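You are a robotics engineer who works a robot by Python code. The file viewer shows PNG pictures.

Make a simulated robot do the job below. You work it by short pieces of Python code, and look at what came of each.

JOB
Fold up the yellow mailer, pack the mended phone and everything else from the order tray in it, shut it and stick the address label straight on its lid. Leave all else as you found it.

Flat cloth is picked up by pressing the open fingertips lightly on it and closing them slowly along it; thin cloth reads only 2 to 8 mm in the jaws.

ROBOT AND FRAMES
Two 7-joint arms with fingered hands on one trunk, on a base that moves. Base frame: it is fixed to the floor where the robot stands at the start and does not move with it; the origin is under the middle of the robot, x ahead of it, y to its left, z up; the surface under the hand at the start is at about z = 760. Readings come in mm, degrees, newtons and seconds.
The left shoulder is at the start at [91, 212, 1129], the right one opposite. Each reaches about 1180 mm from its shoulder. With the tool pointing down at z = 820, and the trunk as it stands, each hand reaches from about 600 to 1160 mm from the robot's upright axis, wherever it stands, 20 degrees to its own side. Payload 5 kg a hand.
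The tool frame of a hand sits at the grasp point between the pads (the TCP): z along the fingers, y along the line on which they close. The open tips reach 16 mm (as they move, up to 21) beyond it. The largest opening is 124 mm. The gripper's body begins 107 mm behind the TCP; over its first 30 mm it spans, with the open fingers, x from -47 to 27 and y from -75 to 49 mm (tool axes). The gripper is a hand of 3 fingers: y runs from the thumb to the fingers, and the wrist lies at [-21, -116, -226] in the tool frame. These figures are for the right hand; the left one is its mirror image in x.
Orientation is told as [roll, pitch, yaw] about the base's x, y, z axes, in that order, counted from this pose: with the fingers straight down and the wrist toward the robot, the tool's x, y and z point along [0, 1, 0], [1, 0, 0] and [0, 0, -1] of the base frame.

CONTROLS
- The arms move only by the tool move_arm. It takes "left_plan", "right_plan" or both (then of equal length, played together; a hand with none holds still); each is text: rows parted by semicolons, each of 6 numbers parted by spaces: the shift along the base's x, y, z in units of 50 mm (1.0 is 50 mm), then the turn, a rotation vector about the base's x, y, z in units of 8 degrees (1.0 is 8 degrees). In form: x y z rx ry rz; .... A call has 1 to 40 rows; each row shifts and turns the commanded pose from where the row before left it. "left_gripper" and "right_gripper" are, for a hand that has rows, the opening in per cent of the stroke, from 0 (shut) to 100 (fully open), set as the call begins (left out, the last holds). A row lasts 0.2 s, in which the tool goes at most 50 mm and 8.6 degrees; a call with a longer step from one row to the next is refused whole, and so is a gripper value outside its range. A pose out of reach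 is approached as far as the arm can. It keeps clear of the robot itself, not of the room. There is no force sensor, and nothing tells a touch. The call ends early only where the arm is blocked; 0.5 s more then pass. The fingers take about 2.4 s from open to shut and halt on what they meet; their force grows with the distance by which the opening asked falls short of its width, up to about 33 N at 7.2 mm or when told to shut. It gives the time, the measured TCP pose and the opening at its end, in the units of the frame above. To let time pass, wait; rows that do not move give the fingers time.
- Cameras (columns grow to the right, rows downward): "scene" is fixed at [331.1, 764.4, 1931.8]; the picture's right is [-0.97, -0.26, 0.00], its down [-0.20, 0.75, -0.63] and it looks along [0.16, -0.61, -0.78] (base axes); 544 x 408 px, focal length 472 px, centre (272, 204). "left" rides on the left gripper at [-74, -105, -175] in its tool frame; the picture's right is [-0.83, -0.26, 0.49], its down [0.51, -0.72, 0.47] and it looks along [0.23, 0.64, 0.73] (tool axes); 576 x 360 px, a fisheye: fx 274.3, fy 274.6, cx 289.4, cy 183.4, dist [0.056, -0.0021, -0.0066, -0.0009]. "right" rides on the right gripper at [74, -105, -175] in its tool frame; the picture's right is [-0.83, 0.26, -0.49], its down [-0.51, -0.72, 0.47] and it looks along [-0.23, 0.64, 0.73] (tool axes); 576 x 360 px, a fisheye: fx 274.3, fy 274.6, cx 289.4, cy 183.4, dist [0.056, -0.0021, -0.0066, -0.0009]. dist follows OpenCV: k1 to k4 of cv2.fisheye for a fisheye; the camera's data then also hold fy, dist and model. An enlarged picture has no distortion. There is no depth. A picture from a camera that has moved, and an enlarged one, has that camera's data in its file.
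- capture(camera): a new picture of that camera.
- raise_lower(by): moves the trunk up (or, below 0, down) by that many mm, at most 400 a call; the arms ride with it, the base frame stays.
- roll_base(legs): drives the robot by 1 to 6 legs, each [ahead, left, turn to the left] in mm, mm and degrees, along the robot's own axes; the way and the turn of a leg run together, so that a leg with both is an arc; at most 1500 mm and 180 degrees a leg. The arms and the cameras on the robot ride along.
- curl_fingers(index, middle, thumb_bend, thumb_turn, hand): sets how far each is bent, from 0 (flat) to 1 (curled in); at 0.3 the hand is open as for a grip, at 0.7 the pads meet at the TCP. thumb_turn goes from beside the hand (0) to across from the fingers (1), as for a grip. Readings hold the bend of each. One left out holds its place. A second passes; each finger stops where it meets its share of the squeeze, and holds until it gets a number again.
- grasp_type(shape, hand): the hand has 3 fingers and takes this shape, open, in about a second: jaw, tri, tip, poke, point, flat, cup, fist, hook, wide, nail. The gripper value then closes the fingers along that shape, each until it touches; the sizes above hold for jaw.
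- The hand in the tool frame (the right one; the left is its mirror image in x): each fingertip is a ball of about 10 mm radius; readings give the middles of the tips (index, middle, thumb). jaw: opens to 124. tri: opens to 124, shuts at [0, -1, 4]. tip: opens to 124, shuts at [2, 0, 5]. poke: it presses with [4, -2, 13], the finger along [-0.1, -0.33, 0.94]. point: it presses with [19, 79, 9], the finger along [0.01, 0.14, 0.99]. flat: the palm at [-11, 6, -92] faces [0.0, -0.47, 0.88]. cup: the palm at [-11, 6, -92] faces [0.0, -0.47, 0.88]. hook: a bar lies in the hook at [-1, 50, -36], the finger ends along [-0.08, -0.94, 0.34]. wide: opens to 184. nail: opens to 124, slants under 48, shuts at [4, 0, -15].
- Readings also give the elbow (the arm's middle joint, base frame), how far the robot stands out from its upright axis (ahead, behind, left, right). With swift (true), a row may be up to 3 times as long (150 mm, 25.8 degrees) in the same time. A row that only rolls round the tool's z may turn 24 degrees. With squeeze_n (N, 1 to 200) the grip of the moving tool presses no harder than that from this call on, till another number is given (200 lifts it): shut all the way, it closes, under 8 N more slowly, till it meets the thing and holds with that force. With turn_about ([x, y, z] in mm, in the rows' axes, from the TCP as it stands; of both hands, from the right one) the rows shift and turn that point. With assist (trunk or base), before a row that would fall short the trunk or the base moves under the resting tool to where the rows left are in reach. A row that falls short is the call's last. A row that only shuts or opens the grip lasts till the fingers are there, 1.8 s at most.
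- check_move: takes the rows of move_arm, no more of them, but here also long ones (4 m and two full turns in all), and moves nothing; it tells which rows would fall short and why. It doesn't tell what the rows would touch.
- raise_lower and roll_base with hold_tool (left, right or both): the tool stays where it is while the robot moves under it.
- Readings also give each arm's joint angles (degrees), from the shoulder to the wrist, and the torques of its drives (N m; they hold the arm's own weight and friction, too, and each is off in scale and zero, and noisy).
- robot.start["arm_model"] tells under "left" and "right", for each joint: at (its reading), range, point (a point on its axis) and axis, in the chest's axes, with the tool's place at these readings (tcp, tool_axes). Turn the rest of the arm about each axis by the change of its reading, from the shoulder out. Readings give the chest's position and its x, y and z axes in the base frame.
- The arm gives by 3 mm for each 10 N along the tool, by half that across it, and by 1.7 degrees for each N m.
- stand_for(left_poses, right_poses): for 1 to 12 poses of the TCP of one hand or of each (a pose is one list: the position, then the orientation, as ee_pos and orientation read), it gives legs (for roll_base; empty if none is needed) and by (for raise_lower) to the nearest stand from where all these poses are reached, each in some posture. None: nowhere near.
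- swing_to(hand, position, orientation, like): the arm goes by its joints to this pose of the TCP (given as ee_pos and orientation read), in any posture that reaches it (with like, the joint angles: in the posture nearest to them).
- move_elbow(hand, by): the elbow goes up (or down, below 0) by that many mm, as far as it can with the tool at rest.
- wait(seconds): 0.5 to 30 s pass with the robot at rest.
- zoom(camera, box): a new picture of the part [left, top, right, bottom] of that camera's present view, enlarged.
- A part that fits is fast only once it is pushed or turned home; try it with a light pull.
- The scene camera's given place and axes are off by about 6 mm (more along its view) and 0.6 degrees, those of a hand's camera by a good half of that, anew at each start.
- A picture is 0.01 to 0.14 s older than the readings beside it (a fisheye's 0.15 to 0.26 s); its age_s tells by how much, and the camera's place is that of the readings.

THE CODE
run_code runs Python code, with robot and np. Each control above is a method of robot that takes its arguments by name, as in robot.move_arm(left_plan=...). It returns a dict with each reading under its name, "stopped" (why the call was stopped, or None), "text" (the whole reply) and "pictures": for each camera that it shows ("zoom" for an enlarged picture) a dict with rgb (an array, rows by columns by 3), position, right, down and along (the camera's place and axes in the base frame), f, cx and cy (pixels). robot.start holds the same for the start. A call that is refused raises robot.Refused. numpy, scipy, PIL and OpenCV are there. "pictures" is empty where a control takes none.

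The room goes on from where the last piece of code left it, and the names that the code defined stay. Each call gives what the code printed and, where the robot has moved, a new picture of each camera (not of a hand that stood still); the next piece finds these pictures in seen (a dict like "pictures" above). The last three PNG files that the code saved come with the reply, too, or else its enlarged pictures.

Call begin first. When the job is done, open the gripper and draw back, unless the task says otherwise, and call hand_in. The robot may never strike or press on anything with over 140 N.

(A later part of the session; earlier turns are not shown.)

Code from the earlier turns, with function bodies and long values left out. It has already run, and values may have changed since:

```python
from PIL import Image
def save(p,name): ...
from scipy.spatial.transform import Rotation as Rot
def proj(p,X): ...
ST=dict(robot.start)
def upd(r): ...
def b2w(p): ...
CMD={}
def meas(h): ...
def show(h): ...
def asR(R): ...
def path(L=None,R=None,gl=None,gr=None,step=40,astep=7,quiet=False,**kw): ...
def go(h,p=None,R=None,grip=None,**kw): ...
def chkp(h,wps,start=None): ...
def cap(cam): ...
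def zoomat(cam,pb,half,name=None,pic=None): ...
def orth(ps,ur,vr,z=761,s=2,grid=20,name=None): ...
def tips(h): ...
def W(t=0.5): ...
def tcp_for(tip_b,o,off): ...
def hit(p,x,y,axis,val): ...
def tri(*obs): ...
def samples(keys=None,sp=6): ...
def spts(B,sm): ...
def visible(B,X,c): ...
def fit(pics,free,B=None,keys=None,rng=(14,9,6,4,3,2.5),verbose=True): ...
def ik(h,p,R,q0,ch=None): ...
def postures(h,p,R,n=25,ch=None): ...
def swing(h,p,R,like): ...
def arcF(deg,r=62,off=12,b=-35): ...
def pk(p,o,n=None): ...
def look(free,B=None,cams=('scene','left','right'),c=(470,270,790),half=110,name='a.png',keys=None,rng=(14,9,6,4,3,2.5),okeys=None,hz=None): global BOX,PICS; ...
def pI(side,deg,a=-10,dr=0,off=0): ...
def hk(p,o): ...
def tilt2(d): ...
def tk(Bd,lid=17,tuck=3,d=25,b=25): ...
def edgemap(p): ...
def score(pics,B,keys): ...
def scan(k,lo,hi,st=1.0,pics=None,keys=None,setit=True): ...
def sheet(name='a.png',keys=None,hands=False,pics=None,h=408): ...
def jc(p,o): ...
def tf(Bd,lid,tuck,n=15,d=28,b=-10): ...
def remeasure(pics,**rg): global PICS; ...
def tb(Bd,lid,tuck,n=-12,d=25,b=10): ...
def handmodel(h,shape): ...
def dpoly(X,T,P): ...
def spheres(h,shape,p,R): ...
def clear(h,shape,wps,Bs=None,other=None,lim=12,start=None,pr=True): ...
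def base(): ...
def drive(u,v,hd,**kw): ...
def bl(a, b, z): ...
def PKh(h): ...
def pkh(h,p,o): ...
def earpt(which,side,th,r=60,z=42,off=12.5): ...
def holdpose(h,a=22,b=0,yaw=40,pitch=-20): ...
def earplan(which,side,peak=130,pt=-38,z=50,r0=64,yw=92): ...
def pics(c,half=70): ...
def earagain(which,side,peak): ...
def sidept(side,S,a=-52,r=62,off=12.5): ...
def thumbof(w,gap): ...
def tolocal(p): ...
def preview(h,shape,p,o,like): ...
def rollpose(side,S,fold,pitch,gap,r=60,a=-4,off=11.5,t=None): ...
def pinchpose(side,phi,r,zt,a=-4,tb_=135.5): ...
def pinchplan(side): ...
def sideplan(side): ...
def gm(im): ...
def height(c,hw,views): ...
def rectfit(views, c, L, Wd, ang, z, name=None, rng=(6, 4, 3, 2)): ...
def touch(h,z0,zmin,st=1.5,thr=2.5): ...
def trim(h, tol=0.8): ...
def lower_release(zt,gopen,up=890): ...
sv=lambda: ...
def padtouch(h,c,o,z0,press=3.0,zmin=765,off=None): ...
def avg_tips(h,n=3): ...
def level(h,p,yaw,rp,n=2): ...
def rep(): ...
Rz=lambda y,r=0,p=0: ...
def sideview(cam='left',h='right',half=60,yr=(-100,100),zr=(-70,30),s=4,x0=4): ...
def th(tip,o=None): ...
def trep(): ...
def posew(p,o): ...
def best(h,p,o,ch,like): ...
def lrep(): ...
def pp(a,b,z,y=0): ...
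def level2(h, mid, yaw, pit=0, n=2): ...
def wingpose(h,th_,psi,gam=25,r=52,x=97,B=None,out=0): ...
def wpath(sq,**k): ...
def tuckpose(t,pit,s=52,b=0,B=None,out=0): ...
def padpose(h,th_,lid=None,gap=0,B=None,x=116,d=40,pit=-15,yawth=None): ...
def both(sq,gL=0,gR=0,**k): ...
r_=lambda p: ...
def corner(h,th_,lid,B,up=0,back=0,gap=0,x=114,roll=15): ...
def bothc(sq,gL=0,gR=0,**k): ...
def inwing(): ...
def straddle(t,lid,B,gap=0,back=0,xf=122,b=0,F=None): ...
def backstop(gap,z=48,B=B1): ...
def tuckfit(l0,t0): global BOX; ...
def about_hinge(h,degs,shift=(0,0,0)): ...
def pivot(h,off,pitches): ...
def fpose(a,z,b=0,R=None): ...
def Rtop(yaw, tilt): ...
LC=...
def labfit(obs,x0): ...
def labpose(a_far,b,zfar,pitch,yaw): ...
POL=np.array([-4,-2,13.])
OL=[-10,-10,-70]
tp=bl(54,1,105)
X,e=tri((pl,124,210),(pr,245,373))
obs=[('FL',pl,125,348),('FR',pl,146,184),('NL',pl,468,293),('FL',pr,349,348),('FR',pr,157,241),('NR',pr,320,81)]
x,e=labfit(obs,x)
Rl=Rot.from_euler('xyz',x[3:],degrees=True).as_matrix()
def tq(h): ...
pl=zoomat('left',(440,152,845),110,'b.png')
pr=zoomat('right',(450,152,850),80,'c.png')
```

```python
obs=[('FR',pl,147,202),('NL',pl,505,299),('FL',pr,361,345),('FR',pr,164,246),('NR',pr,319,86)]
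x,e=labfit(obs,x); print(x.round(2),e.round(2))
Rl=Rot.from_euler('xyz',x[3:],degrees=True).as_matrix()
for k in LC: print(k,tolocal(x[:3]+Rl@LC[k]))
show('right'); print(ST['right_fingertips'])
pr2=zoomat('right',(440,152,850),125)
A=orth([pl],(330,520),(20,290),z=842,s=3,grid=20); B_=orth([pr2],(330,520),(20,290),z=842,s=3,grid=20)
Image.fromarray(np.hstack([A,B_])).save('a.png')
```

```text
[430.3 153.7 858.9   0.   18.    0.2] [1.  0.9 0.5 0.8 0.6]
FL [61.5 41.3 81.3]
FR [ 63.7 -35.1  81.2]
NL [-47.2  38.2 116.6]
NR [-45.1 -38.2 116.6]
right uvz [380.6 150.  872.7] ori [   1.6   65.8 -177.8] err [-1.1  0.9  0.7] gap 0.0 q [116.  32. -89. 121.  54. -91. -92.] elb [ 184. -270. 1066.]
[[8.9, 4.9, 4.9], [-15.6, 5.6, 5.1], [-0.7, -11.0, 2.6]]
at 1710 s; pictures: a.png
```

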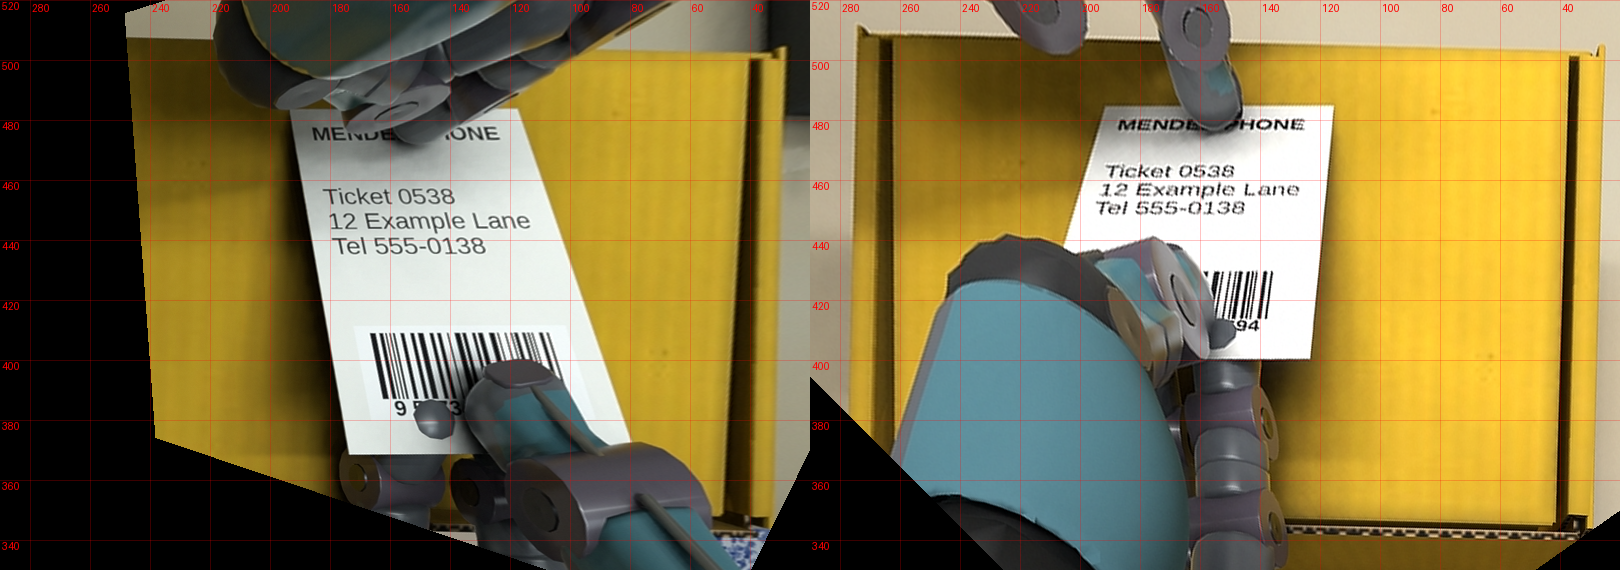

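```python
def both(name='a.png',z=842):
    global pl,pr2
    pl=zoomat('left',(440,152,845),125); pr2=zoomat('right',(440,152,850),125)
    A=orth([pl],(330,520),(20,290),z=z,s=3,grid=20); B_=orth([pr2],(330,520),(20,290),z=z,s=3,grid=20)
    Image.fromarray(np.hstack([A,B_])).save(name)
go('left',CMD['left'][0]+[0,-3,0],step=1); W(); print(tolocal(tips('left')[0]),ST['left_fingertips'][0])
both()
```

```text
left uvz [482.  152.1 854.9] ori [-10.  -10.2 -69.9] err [1.6 0.8 0.7] gap 0.1 q [ 138.   30. -122.   84.  -26.   34.  126.] elb [ 179.  591. 1214.]
[56.4 -3.  92.2] [-4.1, 2.0, 3.9]
at 1711 s; pictures: scene, a.png
```

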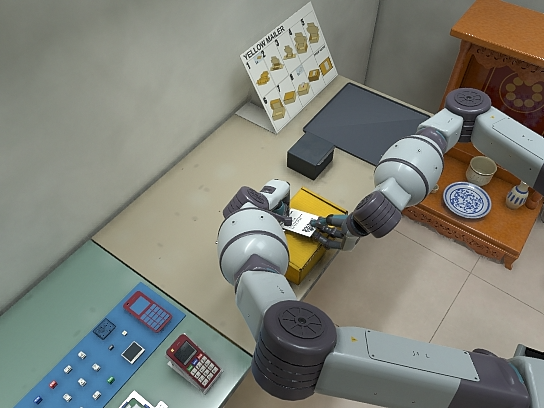

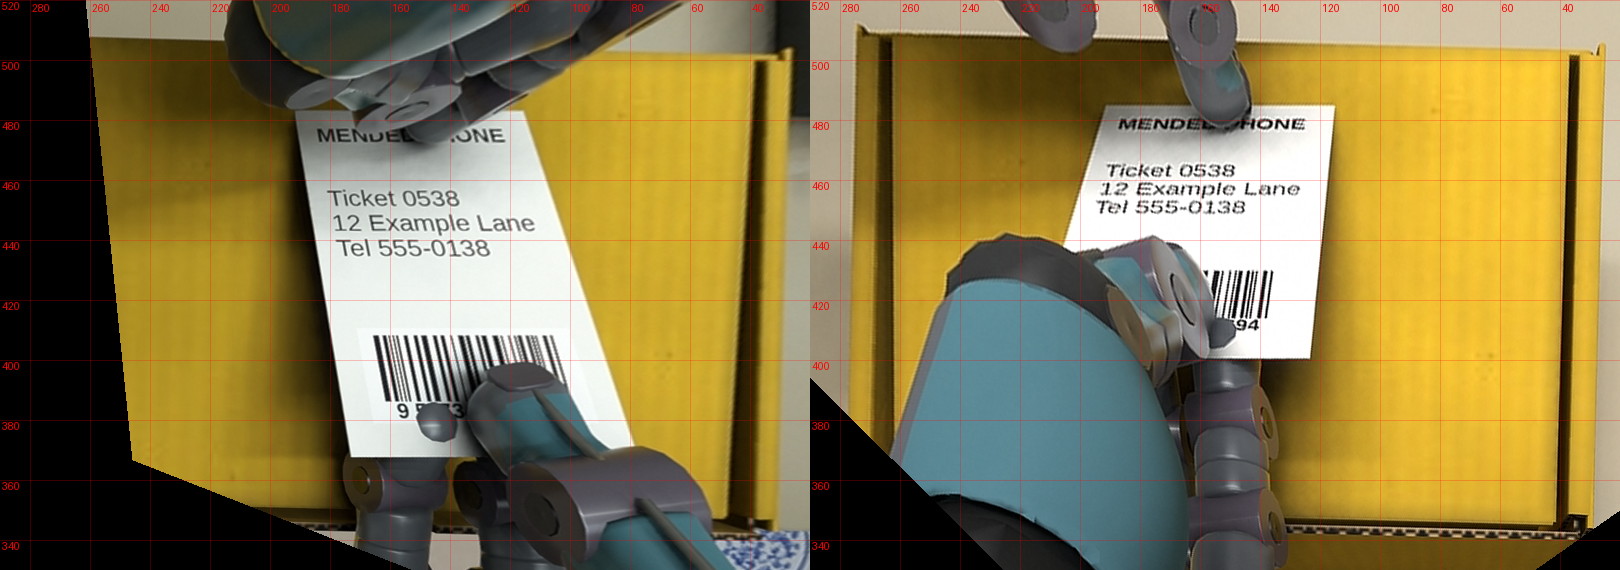

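```python
go('left',CMD['left'][0]+[0,0,9],step=3); W()
p0,R0=CMD['right']
go('right',p0+[0,0,3],step=1.5); W()
R1=Rot.from_euler('z',-1.5,degrees=True).as_matrix()@R0
go('right',p0+[0,0.3,3],R1,step=1,astep=0.5); W(); show('right')
both()
```

```text
left uvz [482.3 151.4 861.3] ori [-10.  -10.1 -70. ] err [ 2.   0.1 -1.9] gap 0.1 q [ 139.   30. -123.   84.  -26.   34.  126.] elb [ 178.  590. 1217.]
right uvz [380.  149.7 875.8] ori [   1.3   65.6 -178.1] err [-1.7  0.6  0.8] gap 0.0 q [116.  32. -88. 121.  54. -91. -92.] elb [ 185. -270. 1070.]
right uvz [379.9 150.3 876.4] ori [   1.4   65.7 -179.4] err [-1.8  0.9  1.4] gap 0.0 q [116.  31. -88. 121.  54. -92. -90.] elb [ 186. -266. 1070.]
right uvz [380.1 149.9 876.2] ori [   1.4   65.7 -179.4] err [-1.6  0.5  1.2] gap 0.0 q [116.  31. -88. 121.  54. -92. -90.] elb [ 186. -269. 1066.]
at 1716 s; pictures: scene, left, a.png
```

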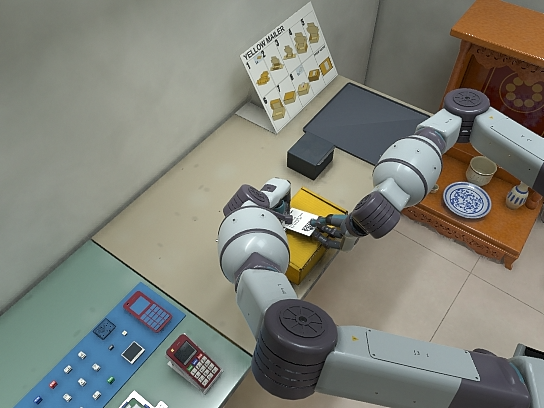

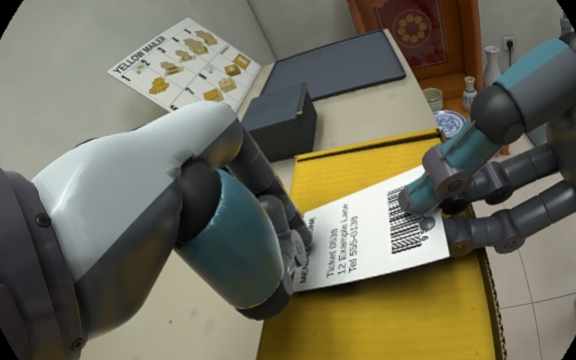

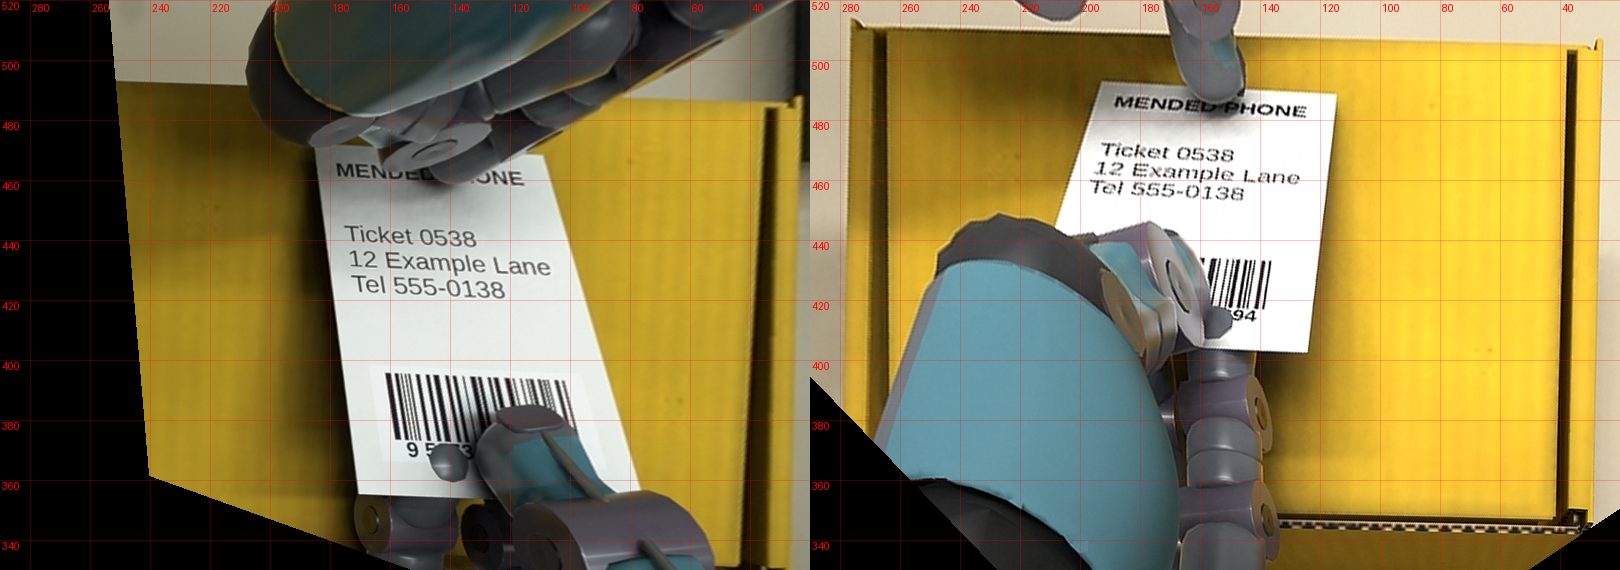

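```python
print(pl['position'],pl['along'],pl['f'],pl['cx'],pl['cy'])
go('right',CMD['right'][0]+[0,0,-4],step=1.5); W(); show('right'); show('left')
both(); print(pl['position'],pl['along'],pl['f'],pl['cx'],pl['cy'])
```

```text
[ 457.3  108.3 1023.9] [ 0.1 -0.8 -0.6] 503.1 173.9 154.5
right uvz [380.5 150.9 871.6] ori [   1.3   65.7 -179.5] err [-1.2  1.5  0.6] gap 0.0 q [116.  31. -89. 121.  54. -92. -90.] elb [ 186. -267. 1066.]
right uvz [380.4 150.7 871.4] ori [   1.3   65.5 -179.4] err [-1.3  1.3  0.4] gap 0.0 q [116.  31. -89. 121.  54. -92. -90.] elb [ 184. -268. 1063.]
left uvz [482.2 151.4 861.3] ori [-10.  -10.1 -70. ] err [ 1.9  0.1 -1.9] gap 0.1 q [ 139.   30. -123.   84.  -26.   34.  126.] elb [ 178.  590. 1220.]
[ 457.1  108.2 1024. ] [ 0.1 -0.8 -0.6] 503.1 173.9 154.5
at 1717 s; pictures: scene, right, a.png
```

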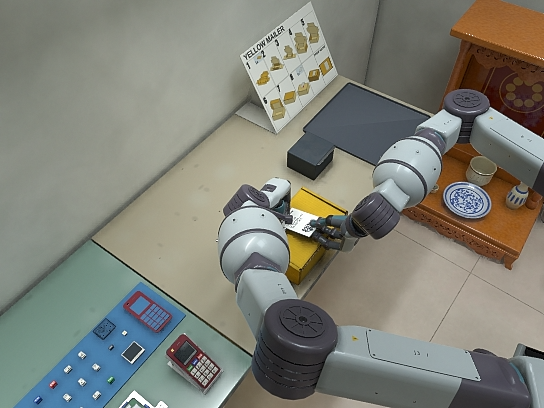

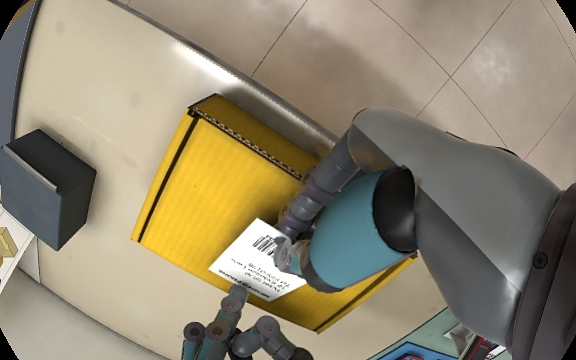

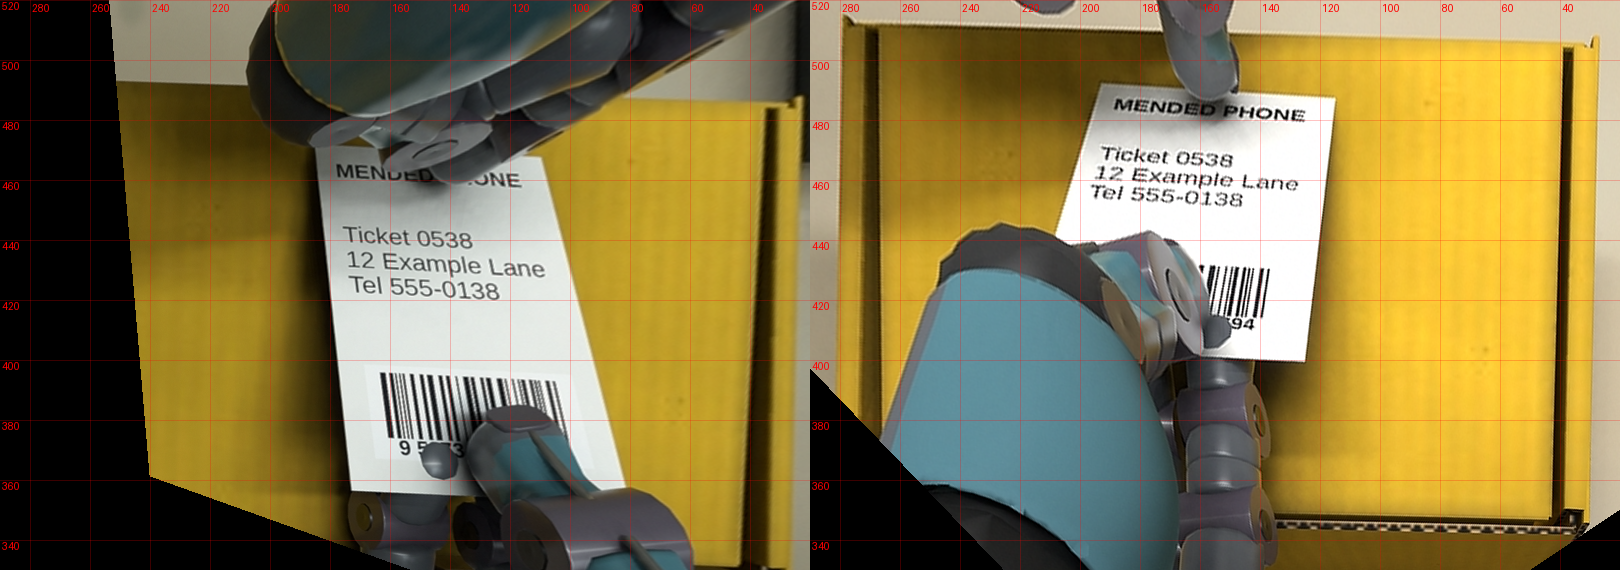

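```python
c0=cap('left'); z1=zoomat('left',(440,152,845),100); 
for p in (c0,z1,pl): print(p['f'],p['cx'],p['cy'],np.round(p['along'],3),np.round(p['right'],3),np.round(p['position'],1))
Image.fromarray(np.hstack([orth([p],(330,520),(20,290),z=842,s=2,grid=20) for p in (c0,z1,pl)])).save('a.png')
save(pl,'b.png')
```

```text
274.3 289.4 183.4 [ 0.1 -0.8 -0.6] [-0.9  0.2 -0.4] [ 457.1  108.2 1024. ]
658.3 153.2 89.5 [ 0.1 -0.8 -0.6] [-0.9  0.2 -0.4] [ 457.1  108.2 1024. ]
503.1 173.9 154.5 [ 0.1 -0.8 -0.6] [-0.9  0.2 -0.4] [ 457.1  108.2 1024. ]
at 1717 s; pictures: a.png, b.png
```

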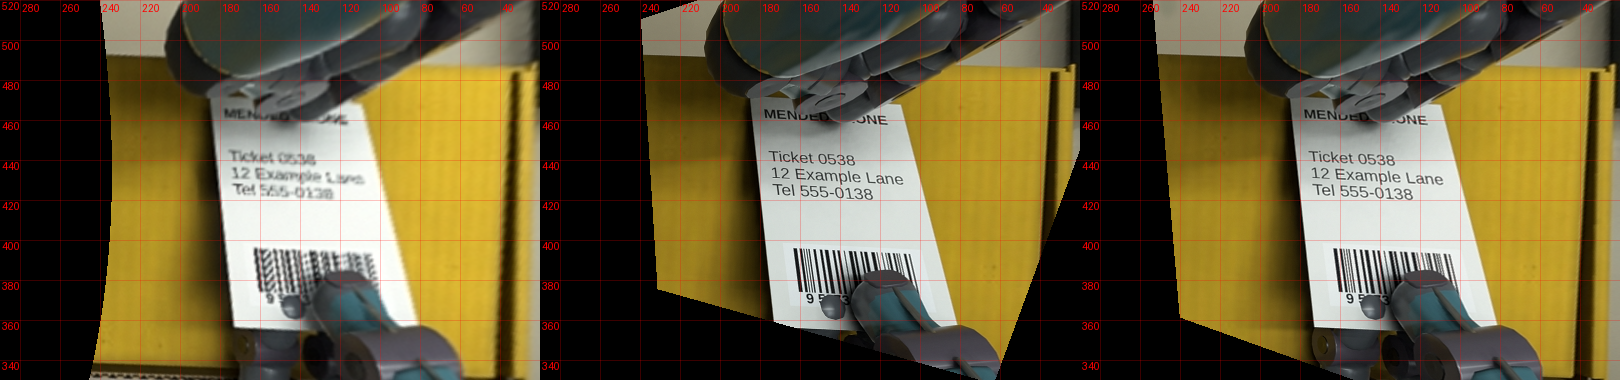

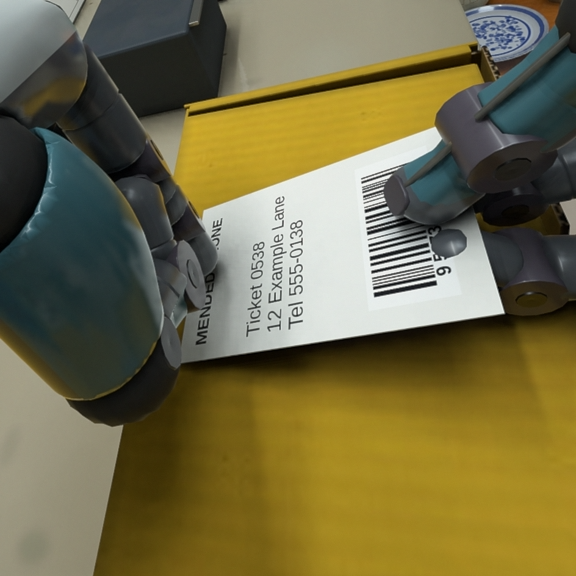

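```python
import types
names=['R0','R1','p0','P','Rh','Rl','LC','LL','LW','X','A','B_','x','e','w','tp','OL','POL','c0','z1','obs','N','r','t','k','p','o','n','ps','pl','pr','tq','both','i','f','wps','sub','nm','z','px','py','pit','p1','p2']
for fn,fv in list(globals().items()):
    if isinstance(fv,(types.FunctionType,)):
        def gl(co):
            import dis
            s={i.argval for i in dis.get_instructions(co) if i.opname=='LOAD_GLOBAL'}
            for c_ in co.co_consts:
                if isinstance(c_,types.CodeType): s|=gl(c_)
            return s
        hitn=gl(fv.__code__)&set(names)
        if hitn: print(fn,hitn)
```

```text
ori2R {'R0'}
R2ori {'R0'}
oriB {'R0'}
both {'pl'}
labfit {'LC'}
labpose {'LL'}
at 1717 s; pictures: none, as the robot has not moved
```

```python
R0=np.array([[0,1,0],[1,0,0],[0,0,-1.]])
show('left'); show('right')
print(np.abs(asR(OL)-CMD['left'][1]).max(), np.abs(meas('left')[1]-CMD['left'][1]).max(), np.abs(meas('right')[1]-CMD['right'][1]).max())
both(); save(pl,'b.png'); save(pr2,'c.png')
```

```text
left uvz [482.2 151.4 861.3] ori [-10.  -10.1 -70. ] err [ 1.9  0.1 -1.9] gap 0.1 q [ 139.   30. -123.   84.  -26.   34.  126.] elb [ 178.  590. 1220.]
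right uvz [380.4 150.7 871.4] ori [   1.3   65.5 -179.4] err [-1.3  1.3  0.4] gap 0.0 q [116.  31. -89. 121.  54. -92. -90.] elb [ 184. -268. 1063.]
0.0 0.0017185484250568095 0.00238154879162894
at 1717 s; pictures: a.png, b.png, c.png
```

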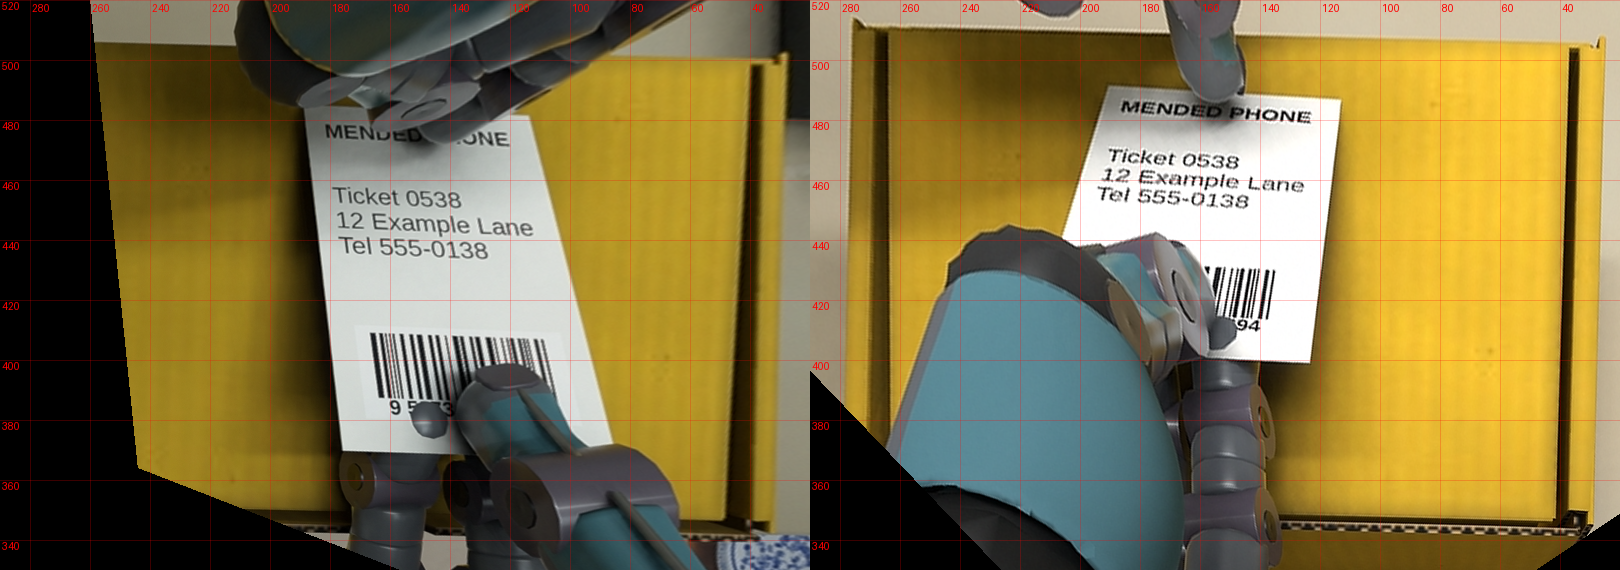

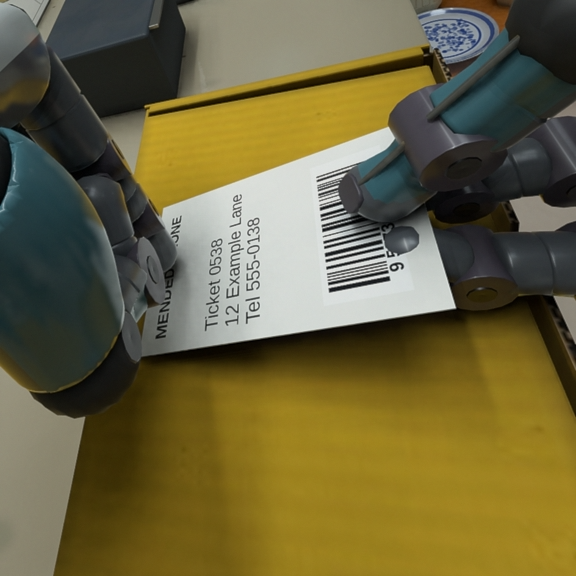

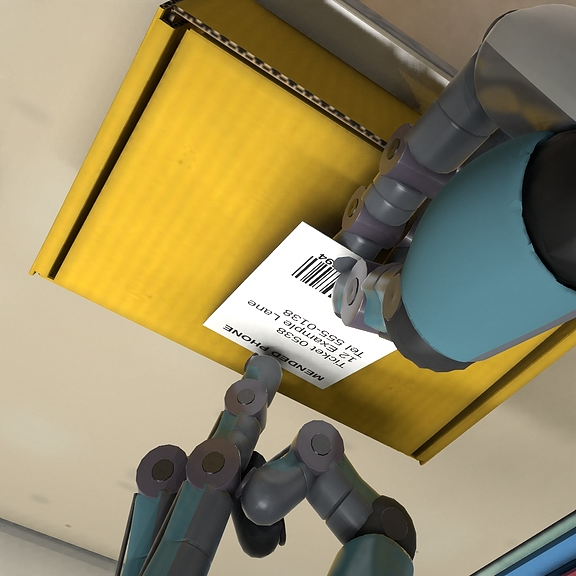

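```python
def lf(obs):
    global x,Rl
    x,e=labfit(obs,x); print(x.round(2),e.round(2))
    Rl=Rot.from_euler('xyz',x[3:],degrees=True).as_matrix()
    for k in LC: print(k,tolocal(x[:3]+Rl@LC[k]))
lf([('FR',pl,163,207),('NL',pl,455,309),('FL',pl,140,357),('FL',pr2,324,389),('FR',pr2,202,324),('NR',pr2,302,222)])
print('BR',tolocal(tri((pl,149,117),(pr2,55,279))[0]))
print(tolocal(tips('left')[0]),ST['left_fingertips'][0])
```

```text
[429.4 152.7 861.3   0.4  17.6  -1.8] [1.9 1.1 1.6 1.9 1.3 1.1]
FL [62.2 38.3 84.3]
FR [ 61.5 -38.1  83.8]
NL [-46.8  39.1 118.8]
NR [-47.5 -37.3 118.4]
BR [  80.  -112.    82.7]
[55.9 -2.8 98.5] [-4.6, 1.0, 3.9]
at 1717 s; pictures: none, as the robot has not moved
```

```python
go('right',CMD['right'][0]+[0.5,0,-2],step=1); W()
go('left',CMD['left'][0]+[-1,1.5,-10],step=1.5); W()
print(tolocal(tips('left')[0]),ST['left_fingertips'][0],tq('left'))
both(); save(pl,'b.png'); save(pr2,'c.png')
```

```text
right uvz [379.7 150.1 870.9] ori [   1.2   65.5 -179.4] err [-2.6  0.7  1.9] gap 0.0 q [116.  31. -89. 121.  54. -92. -91.] elb [ 184. -268. 1063.]
left uvz [480.6 154.6 857.4] ori [-10.  -10.4 -69.8] err [1.2 1.8 4.2] gap 0.1 q [ 138.   31. -122.   84.  -26.   34.  126.] elb [ 180.  593. 1216.]
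[54.7  0.6 94.6] [-4.1, 0.8, 3.8] [33.4 -7.8 11.9 -6.2  0.5 -0.2 -0.4]
at 1721 s; pictures: scene, left, a.png, b.png, c.png
```

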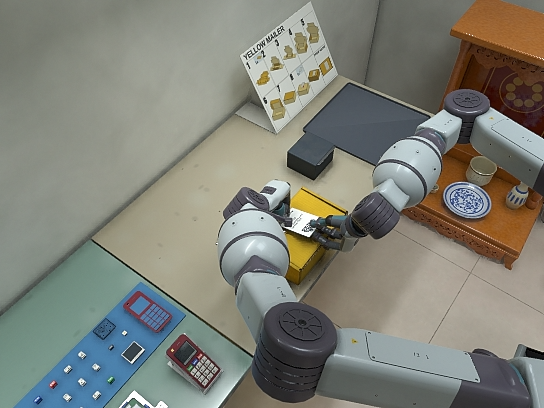

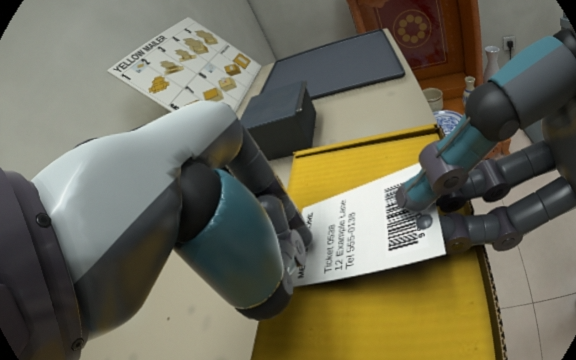

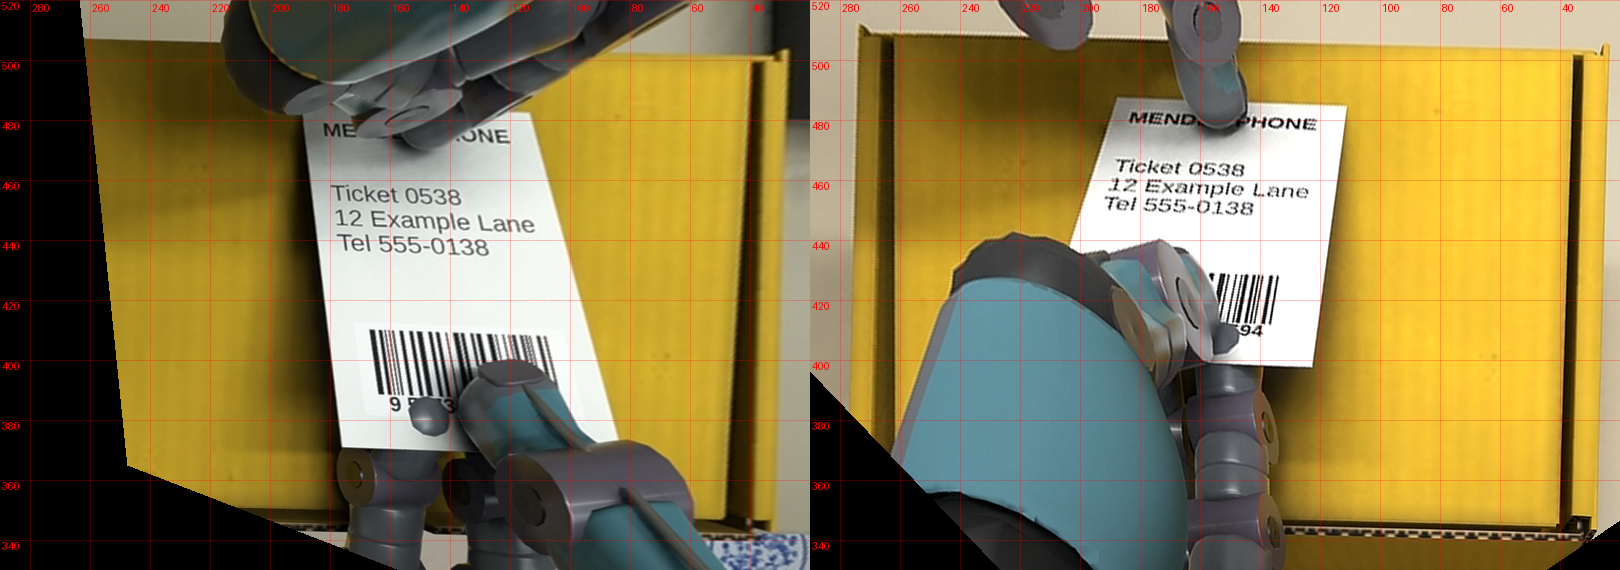

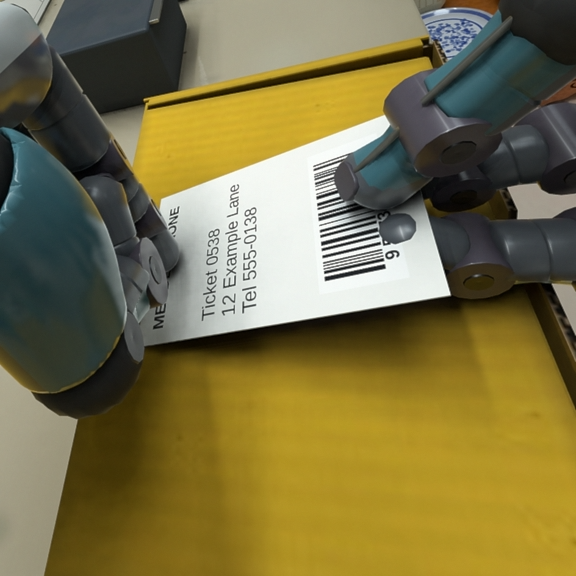

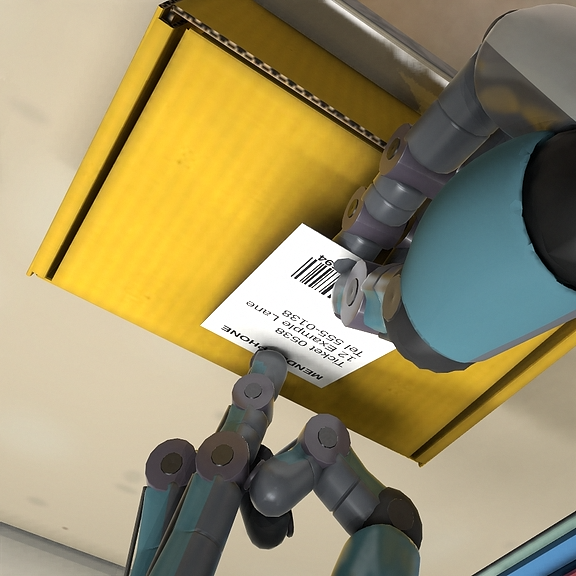

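```python
r_=upd(robot.curl_fingers(thumb_bend=0.55,hand='right')); W()
print(ST['right_bend'],ST['right_fingertips']); print([tolocal(t_) for t_ in tips('right')])
print(tolocal(tips('left')[0]),tq('left'))
both(); save(pl,'b.png'); save(pr2,'c.png')
```

```text
[0.7, 0.71, 0.6, 1.0] [[8.6, 5.2, 5.2], [-15.0, 4.6, 5.5], [-1.6, -33.3, 3.7]]
[array([-39.8, -11.2, 102.9]), array([-39.7,  12.4, 103.1]), array([-25.3,  -0.5, 138.4])]
[53.5  0.1 92.7] [33.3 -6.8 12.1 -4.5  0.4  0.8 -0.5]
at 1723 s; pictures: scene, right, a.png, b.png, c.png
```

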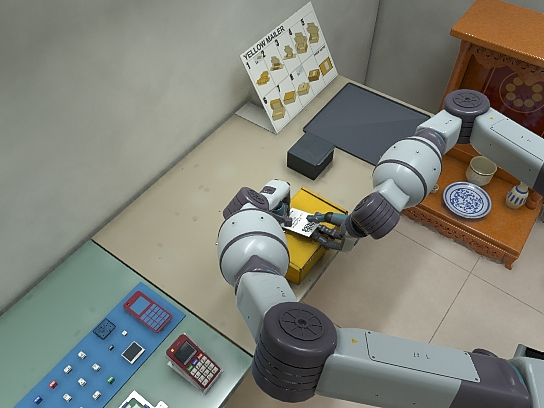

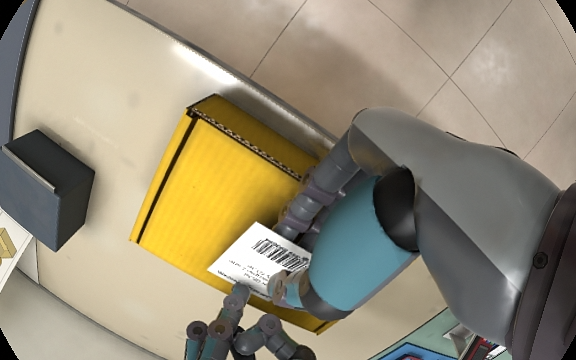

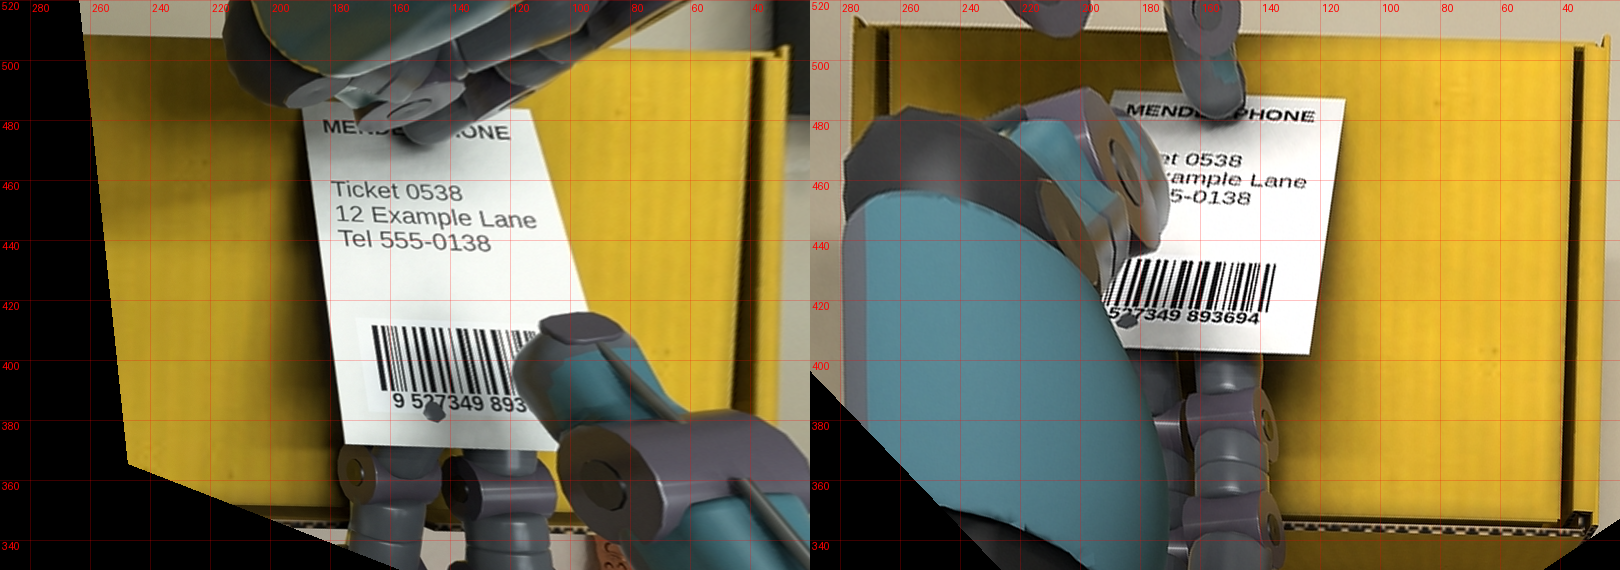

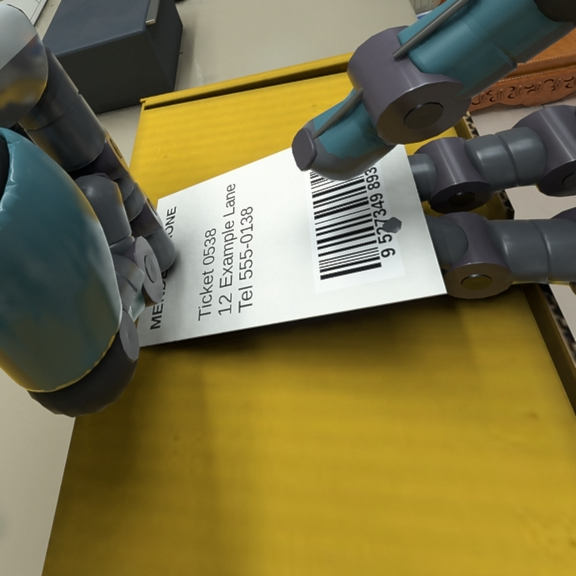

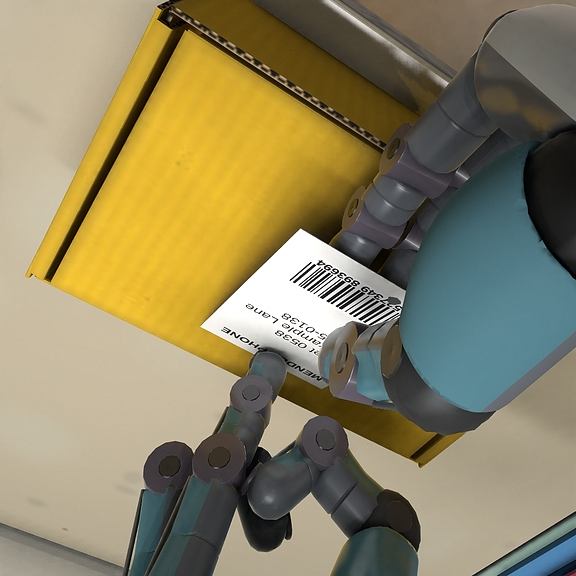

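```python
TO=np.array([-3.2,4.9,5.3])
def rpose(a,z,tilt): 
    Rm=Rtop(-1.4,tilt); return (bl(a,0.6,z)-Rm@TO,Rm)
print(tolocal(meas('right')[0]+meas('right')[1]@TO))
wps=[rpose(-42,98,32),rpose(-45,93.5,39),rpose(-70,93,39),rpose(-85,100,39)]
print(chkp('right',wps))
for w_ in wps: clear('right',0,[w_],other=('poke',),lim=70,start=w_)
```

```text
[-39.8   0.6 103. ]
every row is in reach
clear right {'F': (0.9, 'm1', 0), 'lid': (3.5, 'm1', 0), 'tuck': (3.5, 'm1', 0), 'OTHER': (64.6, 'ttip', 0)}
clear right {'F': (0.9, 'm1', 0), 'lid': (2.0, 'm2', 0), 'tuck': (3.2, 'm1', 0), 'OTHER': (66.9, 'ttip', 0)}
clear right {'F': (-0.0, 'm2', 0), 'lid': (2.1, 'mtip', 0), 'tuck': (2.3, 'itip', 0)}
clear right {'F': (8.8, 'mtip', 0), 'lid': (12.6, 'mtip', 0), 'tuck': (12.6, 'mtip', 0)}
at 1723 s; pictures: scene
```

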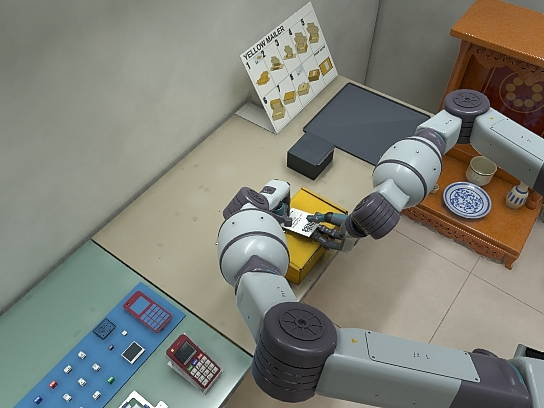

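```python
pL=CMD['left'][0].copy()
wR=[rpose(-40.5,101,33)+(6,),rpose(-44,96,41)+(6,)]
path(L=[(pL+[0,0,-1],None,12)],R=wR,step=3,astep=2); W()
print([tolocal(t_) for t_ in tips('right')]); print(tolocal(tips('left')[0]),tq('left'))
both(); save(pl,'b.png')
```

```text
left uvz [481.4 153.3 853.2] ori [-10.2 -10.3 -70. ] err [2.1 0.5 1. ] gap 0.1 q [ 138.   31. -123.   84.  -26.   34.  126.] elb [ 179.  592. 1213.]
right uvz [374.6 152.1 863.1] ori [ -0.2  49.1 178.6] err [-2.6  1.3 -0.1] gap 25.2 q [115.  30. -84. 113.  72. -93. -97.] elb [ 189. -260. 1068.]
[array([-47. , -10.2,  95.6]), array([-47.1,  14.3,  95.6]), array([-23. ,   0.3, 125.8])]
[51.3  5.6 92. ] [33.7 -6.9 11.4 -6.1  0.6  0.  -0.6]
at 1726 s; pictures: scene, right, a.png, b.png
```

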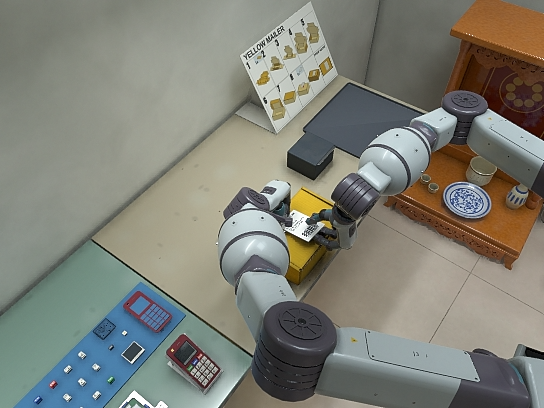

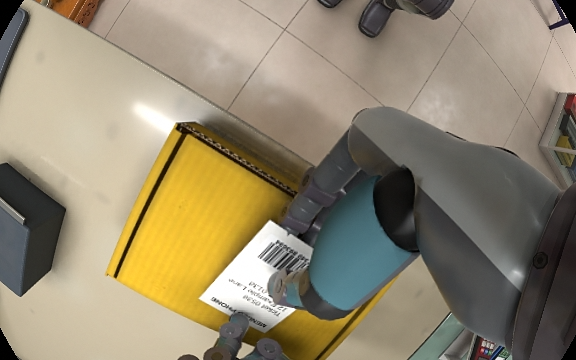

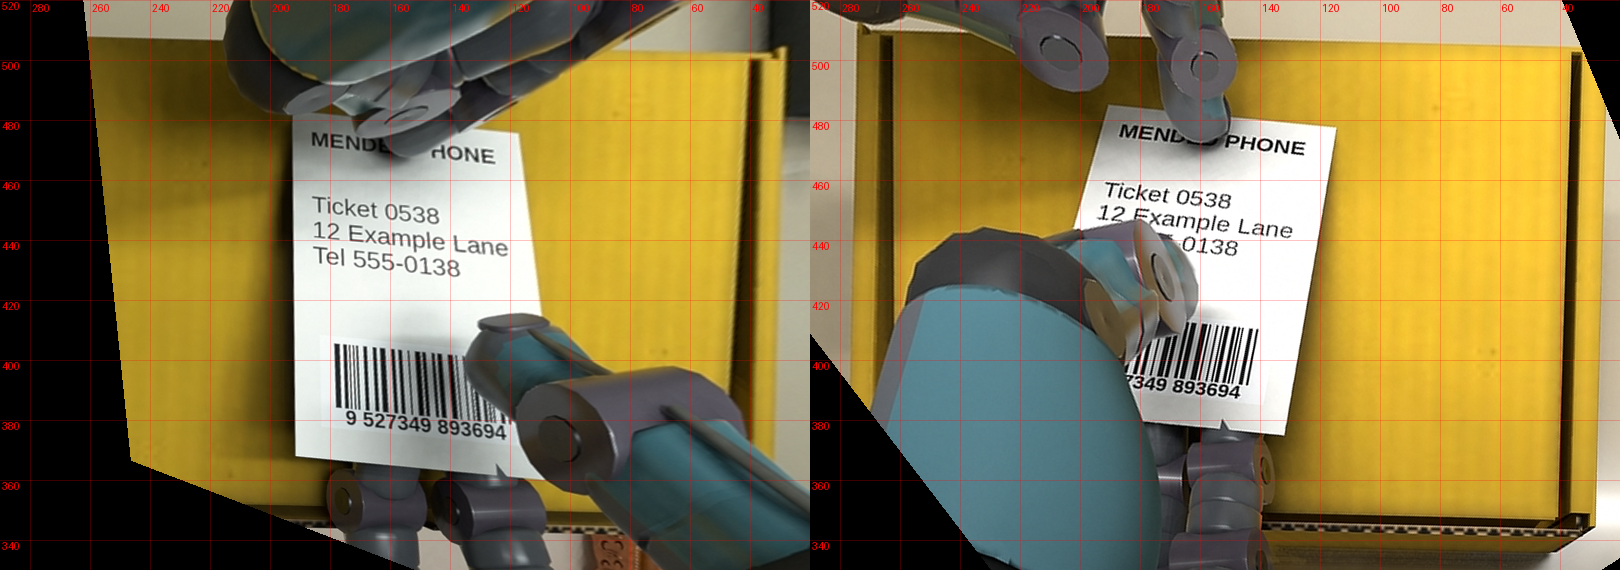

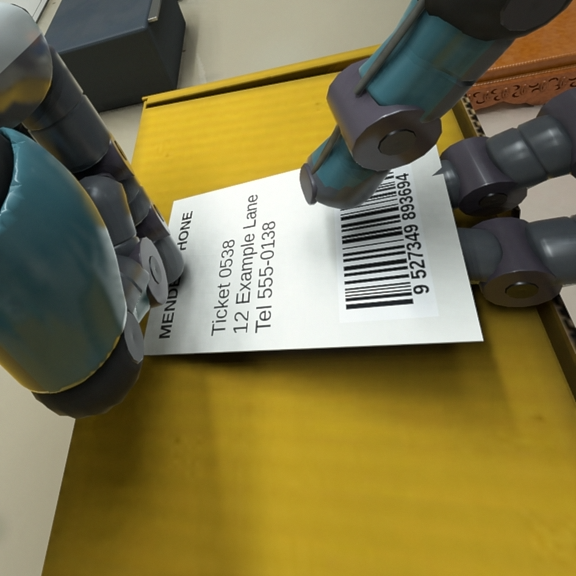

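```python
save(pr2,'c.png'); print(ST['left_fingertips'],ST['left_bend'])
```

```text
[[-6.2, -6.1, 1.1], [13.0, -3.8, -57.4], [-7.7, -3.0, -49.7]] [0.73, 0.93, 1.0, 1.0]
at 1726 s; pictures: c.png
```

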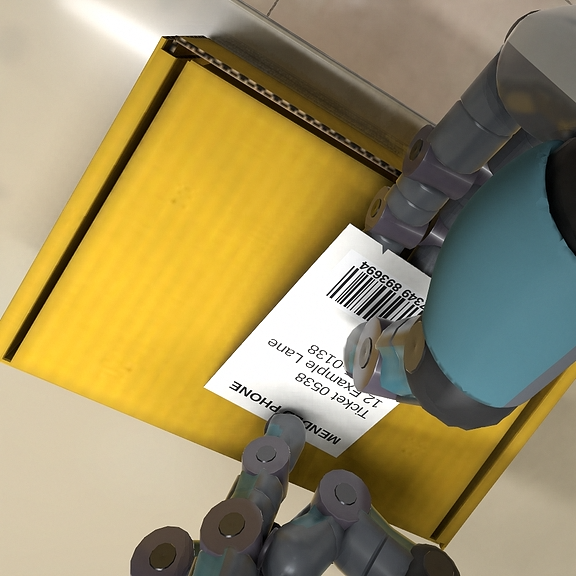

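```python
lf([('FR',pl,174,201),('NL',pl,483,341),('FL',pr2,338,458),('FR',pr2,203,387),('NR',pr2,350,223)])
print('BR',tolocal(tri((pl,147,110),(pr2,10,364))[0]))
for nm,px,py,z in (('BR',10,364,842),('BL',437,538,842),('FR',190,60,840)): print(nm,tolocal(hit(pr2,px,py,2,z)))
```

```text
[425.3 158.5 854.5   0.5  13.2  -5.4] [1.3 1.1 0.4 1.2 0.8]
FL [61.4 40.4 81.8]
FR [ 55.9 -35.8  81.1]
NL [-49.7  48.3 108. ]
NR [-55.2 -27.9 107.3]
BR [  83.5 -113.7   79.8]
BR [  84.2 -113.9   82. ]
BL [ 81.8 116.   82. ]
FR [ -72.  -113.3   80. ]
at 1726 s; pictures: none, as the robot has not moved
```

```python
pL=CMD['left'][0].copy(); pR=CMD['right'][0].copy()
path(L=[(pL+[3,-1,1],None,8)],R=[(pR+[4,-7,0],None,8)],step=3); W()
print([tolocal(t_) for t_ in tips('right')]); print(tolocal(tips('left')[0]),ST['left_fingertips'][0],tq('left'))
both(); save(pl,'b.png'); save(pr2,'c.png')
```

```text
left uvz [481.  152.4 853.8] ori [-10. -10. -70.] err [-1.4  0.7  0.6] gap 0.1 q [ 138.   30. -123.   84.  -26.   34.  126.] elb [ 180.  591. 1212.]
right uvz [380.6 146.1 863.2] ori [ -0.2  49.1 178.6] err [-0.6  2.2  0. ] gap 25.2 q [115.  30. -84. 113.  72. -93. -98.] elb [ 185. -262. 1066.]
[array([-40.8, -16.2,  96. ]), array([-40.9,   8.3,  96. ]), array([-16.8,  -5.7, 126.2])]
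[50.8  6.9 93.7] [-5.5, -7.9, 0.1] [36.8 -7.  15.4 -6.6  1.4 -0.8 -0.4]
at 1729 s; pictures: scene, right, a.png, b.png, c.png
```

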